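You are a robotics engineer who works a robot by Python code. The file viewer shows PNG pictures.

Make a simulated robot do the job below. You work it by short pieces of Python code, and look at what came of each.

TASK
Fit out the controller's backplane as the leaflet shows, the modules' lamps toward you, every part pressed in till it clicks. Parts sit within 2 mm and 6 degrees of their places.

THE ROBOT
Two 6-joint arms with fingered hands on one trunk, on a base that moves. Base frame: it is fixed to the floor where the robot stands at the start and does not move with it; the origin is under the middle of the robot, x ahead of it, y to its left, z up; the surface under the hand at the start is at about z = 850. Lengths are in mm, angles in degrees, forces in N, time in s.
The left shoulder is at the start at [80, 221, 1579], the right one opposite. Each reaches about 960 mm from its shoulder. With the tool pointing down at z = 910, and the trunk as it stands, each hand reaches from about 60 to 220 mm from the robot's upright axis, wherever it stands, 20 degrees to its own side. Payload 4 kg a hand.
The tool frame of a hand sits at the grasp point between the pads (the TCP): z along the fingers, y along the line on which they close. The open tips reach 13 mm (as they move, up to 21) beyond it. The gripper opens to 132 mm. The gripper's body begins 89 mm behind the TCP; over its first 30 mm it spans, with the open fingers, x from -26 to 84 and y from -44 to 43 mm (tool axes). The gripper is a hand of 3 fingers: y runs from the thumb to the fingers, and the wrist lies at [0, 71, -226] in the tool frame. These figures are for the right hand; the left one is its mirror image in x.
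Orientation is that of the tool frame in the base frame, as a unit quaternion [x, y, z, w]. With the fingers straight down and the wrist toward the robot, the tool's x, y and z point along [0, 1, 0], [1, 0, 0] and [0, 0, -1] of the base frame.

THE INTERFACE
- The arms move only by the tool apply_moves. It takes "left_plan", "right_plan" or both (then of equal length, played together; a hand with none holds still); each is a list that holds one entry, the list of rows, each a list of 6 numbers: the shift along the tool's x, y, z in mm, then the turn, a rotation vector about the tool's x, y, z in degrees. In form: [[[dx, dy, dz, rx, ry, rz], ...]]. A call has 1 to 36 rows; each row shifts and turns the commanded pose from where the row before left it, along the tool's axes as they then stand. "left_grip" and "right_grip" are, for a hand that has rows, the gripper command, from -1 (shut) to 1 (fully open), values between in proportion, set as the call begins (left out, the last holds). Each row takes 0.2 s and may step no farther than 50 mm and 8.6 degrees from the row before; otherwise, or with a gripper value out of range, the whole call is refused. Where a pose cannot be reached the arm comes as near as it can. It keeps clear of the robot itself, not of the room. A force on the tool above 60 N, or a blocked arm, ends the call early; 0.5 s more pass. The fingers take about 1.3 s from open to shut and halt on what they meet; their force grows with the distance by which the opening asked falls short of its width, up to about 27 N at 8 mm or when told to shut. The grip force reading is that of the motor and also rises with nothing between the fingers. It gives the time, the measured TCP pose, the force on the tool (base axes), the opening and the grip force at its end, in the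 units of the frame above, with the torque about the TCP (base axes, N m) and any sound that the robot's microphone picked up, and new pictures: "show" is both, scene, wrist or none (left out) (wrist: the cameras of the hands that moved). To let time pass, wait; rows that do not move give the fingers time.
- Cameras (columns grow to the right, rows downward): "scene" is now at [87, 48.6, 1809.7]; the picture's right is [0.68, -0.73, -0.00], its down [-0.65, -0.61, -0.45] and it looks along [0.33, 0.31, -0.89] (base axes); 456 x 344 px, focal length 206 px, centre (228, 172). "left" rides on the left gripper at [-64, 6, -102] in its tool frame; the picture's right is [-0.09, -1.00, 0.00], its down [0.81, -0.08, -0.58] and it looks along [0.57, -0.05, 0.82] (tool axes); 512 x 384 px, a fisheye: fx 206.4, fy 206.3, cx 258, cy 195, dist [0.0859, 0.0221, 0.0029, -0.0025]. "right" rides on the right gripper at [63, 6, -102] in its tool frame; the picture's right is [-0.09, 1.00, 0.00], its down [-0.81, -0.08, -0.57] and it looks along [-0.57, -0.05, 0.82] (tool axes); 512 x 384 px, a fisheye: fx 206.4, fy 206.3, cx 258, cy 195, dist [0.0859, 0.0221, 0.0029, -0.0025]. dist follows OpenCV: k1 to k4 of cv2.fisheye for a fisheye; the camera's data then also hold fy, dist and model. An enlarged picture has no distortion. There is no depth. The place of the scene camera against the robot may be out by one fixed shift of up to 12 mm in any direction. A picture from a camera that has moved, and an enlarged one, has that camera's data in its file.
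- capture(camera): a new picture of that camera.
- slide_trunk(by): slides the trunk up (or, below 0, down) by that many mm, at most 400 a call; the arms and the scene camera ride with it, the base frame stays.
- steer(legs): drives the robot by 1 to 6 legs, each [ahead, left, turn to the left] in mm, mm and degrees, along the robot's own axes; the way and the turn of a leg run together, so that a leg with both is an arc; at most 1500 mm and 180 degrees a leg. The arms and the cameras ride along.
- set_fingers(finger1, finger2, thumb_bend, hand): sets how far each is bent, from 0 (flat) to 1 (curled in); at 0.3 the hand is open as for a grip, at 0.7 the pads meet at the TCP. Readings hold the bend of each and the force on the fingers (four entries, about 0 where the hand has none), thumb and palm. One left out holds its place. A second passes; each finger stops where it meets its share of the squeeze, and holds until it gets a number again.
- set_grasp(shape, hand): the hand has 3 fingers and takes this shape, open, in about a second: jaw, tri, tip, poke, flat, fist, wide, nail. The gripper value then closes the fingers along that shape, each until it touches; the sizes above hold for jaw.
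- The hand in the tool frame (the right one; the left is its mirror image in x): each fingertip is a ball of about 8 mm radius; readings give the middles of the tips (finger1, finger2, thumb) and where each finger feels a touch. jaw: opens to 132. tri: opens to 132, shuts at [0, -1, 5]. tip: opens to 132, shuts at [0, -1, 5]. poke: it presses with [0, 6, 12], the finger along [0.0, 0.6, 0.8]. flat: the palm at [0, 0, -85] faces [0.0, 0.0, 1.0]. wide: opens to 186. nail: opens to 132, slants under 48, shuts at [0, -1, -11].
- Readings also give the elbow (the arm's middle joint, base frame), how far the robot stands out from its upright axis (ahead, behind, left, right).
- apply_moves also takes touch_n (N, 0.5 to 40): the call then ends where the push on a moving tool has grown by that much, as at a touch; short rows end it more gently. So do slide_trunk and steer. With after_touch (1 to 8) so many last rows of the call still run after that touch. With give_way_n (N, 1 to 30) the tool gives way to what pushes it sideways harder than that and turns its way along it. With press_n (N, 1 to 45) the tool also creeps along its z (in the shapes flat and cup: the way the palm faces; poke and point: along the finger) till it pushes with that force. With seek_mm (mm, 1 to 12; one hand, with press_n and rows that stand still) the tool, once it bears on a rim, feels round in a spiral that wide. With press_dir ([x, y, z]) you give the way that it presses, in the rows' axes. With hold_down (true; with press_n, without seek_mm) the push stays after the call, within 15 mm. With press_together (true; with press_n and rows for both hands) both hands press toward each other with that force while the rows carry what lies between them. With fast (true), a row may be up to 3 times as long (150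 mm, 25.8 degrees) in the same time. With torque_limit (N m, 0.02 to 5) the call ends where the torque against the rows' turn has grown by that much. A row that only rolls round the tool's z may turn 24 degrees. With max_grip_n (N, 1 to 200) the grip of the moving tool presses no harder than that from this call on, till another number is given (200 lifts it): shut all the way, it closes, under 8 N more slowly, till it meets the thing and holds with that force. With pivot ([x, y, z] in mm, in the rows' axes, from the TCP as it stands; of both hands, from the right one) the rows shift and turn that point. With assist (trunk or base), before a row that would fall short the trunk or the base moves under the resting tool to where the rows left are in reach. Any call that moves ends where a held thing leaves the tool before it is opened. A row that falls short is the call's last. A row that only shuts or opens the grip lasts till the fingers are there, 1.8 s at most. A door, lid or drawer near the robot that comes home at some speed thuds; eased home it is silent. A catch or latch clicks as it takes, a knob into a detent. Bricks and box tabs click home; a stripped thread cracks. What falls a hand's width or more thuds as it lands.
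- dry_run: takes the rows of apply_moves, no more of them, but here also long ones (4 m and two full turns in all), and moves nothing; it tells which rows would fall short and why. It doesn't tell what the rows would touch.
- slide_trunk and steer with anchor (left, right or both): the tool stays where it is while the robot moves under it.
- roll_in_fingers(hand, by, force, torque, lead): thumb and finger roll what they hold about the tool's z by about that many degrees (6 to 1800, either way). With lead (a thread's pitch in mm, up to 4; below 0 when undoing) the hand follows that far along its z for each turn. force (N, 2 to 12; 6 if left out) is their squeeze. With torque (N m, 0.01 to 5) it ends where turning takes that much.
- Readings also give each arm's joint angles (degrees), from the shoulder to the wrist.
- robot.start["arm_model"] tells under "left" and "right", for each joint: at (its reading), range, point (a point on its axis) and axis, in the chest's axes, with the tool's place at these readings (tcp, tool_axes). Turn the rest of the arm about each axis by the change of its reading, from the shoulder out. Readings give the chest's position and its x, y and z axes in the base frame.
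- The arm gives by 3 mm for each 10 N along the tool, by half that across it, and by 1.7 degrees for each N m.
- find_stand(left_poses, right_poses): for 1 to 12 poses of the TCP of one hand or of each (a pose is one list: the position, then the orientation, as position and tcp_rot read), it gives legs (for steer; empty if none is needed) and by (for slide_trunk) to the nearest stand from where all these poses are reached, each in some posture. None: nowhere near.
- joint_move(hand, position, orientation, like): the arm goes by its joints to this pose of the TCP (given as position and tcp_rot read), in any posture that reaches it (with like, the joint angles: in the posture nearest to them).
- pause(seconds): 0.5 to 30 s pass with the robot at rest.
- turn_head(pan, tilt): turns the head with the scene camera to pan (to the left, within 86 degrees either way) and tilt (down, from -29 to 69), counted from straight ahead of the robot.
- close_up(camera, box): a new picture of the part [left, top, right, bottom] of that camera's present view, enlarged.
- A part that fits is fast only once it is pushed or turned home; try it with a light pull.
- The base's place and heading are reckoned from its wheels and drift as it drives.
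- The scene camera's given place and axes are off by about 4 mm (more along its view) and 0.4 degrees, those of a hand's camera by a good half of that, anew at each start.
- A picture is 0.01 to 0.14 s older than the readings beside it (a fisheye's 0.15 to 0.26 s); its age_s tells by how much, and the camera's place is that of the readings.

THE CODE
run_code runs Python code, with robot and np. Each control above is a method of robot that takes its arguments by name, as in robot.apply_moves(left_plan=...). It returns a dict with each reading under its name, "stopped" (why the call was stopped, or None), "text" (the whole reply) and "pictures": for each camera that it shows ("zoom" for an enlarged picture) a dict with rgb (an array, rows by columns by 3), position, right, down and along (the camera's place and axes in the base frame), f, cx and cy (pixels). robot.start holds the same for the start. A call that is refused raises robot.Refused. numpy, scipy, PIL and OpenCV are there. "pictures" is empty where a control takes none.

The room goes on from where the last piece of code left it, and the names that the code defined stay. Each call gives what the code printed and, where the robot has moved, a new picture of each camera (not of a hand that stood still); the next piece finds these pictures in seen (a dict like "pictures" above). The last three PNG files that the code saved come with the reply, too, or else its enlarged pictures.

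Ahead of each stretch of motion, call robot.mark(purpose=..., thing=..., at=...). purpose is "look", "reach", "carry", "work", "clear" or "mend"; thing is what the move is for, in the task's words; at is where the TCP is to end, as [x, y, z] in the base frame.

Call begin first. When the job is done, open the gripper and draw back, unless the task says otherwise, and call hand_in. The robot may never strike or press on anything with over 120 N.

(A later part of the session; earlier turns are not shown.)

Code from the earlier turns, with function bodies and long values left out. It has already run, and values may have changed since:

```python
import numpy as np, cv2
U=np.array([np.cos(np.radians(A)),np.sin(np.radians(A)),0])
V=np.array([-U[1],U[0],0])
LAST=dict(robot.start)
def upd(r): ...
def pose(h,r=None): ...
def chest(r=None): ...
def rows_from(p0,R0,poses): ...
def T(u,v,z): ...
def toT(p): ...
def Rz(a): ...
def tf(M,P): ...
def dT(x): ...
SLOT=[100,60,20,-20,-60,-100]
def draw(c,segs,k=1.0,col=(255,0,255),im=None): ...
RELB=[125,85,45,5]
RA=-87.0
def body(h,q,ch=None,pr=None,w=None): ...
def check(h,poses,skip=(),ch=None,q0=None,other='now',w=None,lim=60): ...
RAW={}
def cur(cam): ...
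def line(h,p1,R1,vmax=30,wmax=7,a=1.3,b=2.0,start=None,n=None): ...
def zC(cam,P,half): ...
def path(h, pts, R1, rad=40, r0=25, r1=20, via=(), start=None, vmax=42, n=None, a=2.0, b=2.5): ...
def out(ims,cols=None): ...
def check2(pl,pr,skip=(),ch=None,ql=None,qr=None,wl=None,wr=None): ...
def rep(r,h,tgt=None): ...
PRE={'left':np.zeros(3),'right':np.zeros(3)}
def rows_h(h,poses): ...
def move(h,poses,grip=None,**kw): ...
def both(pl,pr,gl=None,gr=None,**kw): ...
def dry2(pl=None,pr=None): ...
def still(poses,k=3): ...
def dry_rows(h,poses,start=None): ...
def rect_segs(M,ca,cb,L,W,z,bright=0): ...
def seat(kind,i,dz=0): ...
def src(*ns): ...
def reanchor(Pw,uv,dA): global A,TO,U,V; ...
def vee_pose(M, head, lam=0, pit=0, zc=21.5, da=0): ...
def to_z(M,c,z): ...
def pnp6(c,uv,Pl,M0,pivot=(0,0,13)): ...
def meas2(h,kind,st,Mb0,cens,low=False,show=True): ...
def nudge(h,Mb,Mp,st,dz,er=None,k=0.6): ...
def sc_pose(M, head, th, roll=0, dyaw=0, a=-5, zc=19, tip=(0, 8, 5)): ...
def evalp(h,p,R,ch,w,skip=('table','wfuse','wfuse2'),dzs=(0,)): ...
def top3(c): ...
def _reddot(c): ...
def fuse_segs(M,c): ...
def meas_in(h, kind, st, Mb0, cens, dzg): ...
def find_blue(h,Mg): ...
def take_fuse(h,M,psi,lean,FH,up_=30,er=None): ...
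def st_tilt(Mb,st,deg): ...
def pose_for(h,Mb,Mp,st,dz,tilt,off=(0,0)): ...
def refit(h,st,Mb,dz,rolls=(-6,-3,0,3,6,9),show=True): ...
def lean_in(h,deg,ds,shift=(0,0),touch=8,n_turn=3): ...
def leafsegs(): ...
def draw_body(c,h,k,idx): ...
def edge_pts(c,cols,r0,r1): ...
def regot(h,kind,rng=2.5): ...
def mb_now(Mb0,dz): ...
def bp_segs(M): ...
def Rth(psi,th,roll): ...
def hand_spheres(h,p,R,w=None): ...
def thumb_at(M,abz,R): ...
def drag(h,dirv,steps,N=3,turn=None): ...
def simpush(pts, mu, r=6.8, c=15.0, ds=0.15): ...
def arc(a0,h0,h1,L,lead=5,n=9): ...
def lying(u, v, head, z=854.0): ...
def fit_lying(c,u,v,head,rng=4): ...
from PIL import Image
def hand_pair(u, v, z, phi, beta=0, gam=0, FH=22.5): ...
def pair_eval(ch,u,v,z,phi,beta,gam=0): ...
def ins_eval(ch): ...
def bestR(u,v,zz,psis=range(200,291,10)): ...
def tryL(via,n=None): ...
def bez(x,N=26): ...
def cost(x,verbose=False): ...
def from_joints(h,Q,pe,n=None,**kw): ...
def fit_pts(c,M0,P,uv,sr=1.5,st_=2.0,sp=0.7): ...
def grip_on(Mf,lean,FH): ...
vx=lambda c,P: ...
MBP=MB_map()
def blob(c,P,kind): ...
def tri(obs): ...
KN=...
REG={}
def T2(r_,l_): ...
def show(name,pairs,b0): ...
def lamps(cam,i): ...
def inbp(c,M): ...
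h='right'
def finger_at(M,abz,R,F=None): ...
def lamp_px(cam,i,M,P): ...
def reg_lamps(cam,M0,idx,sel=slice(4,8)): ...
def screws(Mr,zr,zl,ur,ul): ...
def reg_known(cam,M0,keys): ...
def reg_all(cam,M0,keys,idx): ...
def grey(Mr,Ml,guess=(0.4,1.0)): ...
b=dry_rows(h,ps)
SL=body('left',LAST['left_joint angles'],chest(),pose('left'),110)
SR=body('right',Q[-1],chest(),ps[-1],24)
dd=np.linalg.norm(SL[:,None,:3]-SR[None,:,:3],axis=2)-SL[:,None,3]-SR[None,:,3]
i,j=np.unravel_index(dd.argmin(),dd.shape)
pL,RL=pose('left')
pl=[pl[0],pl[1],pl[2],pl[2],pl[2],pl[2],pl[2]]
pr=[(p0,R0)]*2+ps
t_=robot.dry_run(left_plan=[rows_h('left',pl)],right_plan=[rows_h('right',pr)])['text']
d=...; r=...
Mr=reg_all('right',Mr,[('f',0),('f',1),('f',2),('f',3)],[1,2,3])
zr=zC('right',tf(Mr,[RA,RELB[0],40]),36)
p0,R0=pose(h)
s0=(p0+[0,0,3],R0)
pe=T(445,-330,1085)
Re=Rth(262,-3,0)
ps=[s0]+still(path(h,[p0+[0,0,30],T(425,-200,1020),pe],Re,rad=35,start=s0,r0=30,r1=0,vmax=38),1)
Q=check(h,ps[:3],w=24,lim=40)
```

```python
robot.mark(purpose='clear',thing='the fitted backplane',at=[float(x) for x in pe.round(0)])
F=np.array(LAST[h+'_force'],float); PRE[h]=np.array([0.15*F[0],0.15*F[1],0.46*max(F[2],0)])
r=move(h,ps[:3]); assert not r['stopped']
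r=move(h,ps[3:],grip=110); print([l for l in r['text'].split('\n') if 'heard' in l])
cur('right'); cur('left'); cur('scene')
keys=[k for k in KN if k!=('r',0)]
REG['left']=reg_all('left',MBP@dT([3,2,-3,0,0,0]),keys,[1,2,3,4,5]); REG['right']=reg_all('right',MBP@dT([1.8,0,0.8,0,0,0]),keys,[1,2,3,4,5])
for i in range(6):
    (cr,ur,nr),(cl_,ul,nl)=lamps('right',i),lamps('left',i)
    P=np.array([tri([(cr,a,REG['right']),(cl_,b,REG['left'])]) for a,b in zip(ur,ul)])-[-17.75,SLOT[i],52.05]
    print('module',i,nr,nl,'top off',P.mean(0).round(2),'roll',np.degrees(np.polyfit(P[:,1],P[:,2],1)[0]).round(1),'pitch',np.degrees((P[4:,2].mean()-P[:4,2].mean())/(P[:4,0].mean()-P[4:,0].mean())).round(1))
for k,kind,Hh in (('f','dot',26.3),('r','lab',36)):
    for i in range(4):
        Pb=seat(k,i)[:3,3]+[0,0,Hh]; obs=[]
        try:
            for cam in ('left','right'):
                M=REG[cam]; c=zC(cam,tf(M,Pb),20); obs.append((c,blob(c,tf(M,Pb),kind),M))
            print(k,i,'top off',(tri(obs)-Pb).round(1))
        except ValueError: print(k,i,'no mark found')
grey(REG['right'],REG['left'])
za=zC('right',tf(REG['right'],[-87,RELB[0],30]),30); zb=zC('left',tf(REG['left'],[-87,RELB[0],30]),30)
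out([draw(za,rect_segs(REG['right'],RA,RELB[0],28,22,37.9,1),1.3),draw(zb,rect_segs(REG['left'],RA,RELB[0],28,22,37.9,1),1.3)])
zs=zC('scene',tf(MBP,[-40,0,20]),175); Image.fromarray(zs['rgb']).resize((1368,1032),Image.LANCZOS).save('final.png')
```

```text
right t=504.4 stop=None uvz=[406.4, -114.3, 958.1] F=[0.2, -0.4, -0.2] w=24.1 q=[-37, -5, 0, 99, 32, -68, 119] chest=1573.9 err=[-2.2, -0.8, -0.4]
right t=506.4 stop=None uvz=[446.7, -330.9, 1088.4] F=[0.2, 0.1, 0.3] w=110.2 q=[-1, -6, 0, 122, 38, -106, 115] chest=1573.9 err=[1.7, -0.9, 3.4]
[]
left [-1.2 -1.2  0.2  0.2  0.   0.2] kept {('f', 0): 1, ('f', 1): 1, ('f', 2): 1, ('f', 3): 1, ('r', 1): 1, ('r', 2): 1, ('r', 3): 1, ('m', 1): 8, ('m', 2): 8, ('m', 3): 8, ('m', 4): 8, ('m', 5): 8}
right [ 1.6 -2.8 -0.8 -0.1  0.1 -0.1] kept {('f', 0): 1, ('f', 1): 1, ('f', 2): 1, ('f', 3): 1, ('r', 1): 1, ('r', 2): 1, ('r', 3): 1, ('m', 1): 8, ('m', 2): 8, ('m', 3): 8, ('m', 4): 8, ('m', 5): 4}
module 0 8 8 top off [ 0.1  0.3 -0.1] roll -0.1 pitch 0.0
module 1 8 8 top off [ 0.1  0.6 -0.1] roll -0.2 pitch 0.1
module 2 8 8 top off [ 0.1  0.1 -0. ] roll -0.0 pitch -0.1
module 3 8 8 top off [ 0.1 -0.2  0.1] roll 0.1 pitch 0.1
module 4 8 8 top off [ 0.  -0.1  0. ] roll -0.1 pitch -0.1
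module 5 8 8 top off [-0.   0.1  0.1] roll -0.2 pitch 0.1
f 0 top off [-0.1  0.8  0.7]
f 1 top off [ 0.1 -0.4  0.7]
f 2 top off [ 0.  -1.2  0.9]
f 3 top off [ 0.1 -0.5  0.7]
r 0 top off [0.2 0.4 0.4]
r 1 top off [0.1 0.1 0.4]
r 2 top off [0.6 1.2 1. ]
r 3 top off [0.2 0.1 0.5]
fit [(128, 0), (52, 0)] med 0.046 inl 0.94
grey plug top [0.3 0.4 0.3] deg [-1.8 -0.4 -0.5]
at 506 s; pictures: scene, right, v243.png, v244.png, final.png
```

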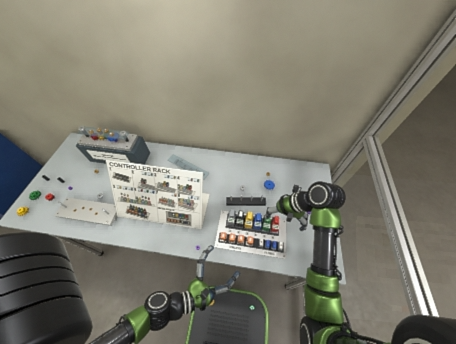

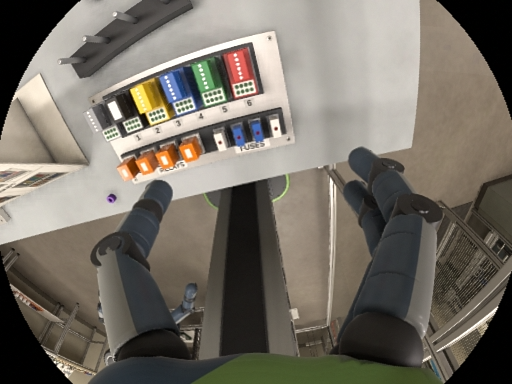

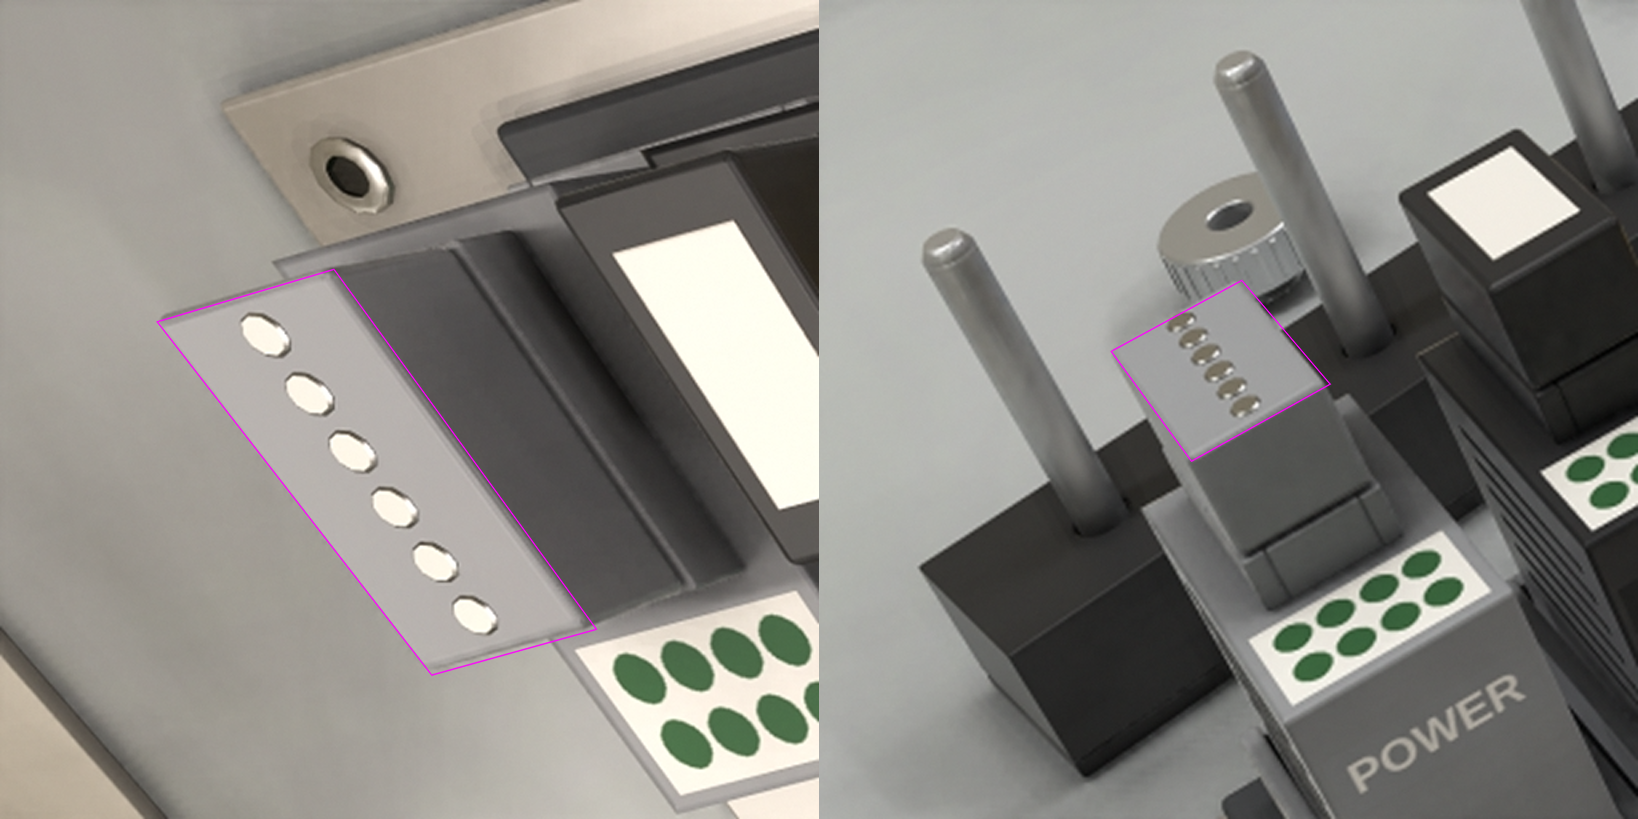

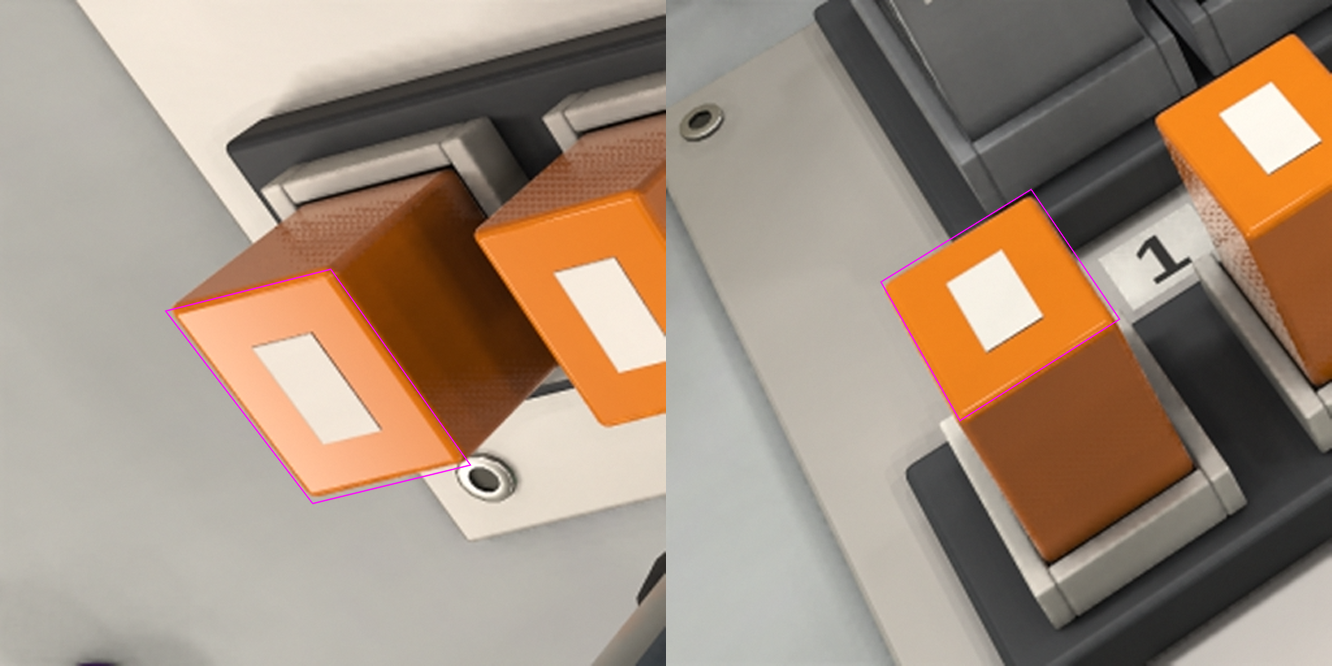

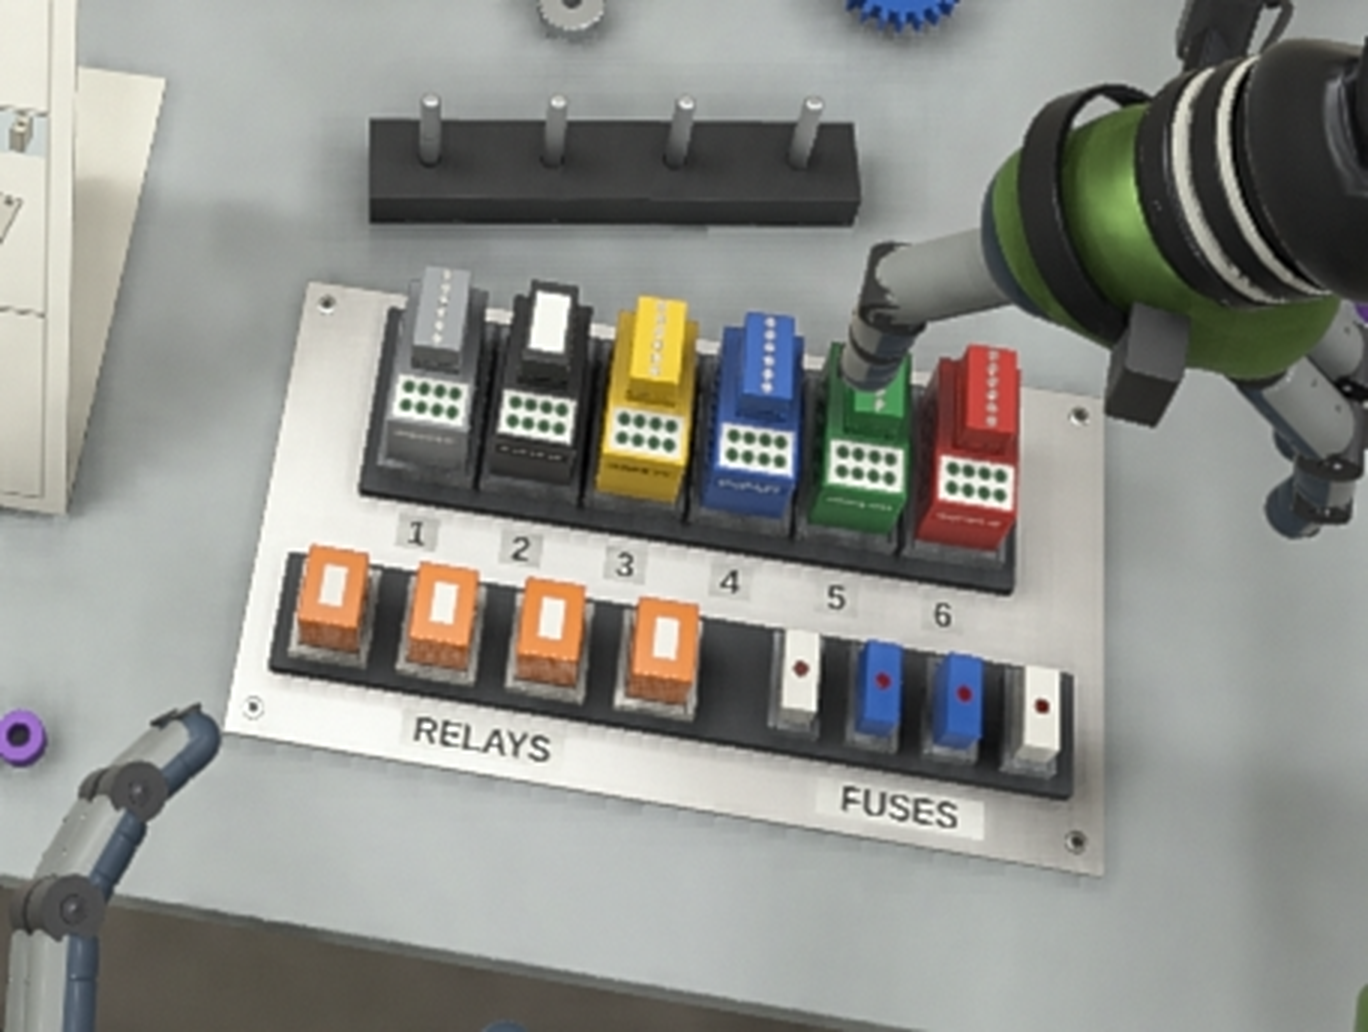

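Request:
hand_in()

```text
Handed in.
```

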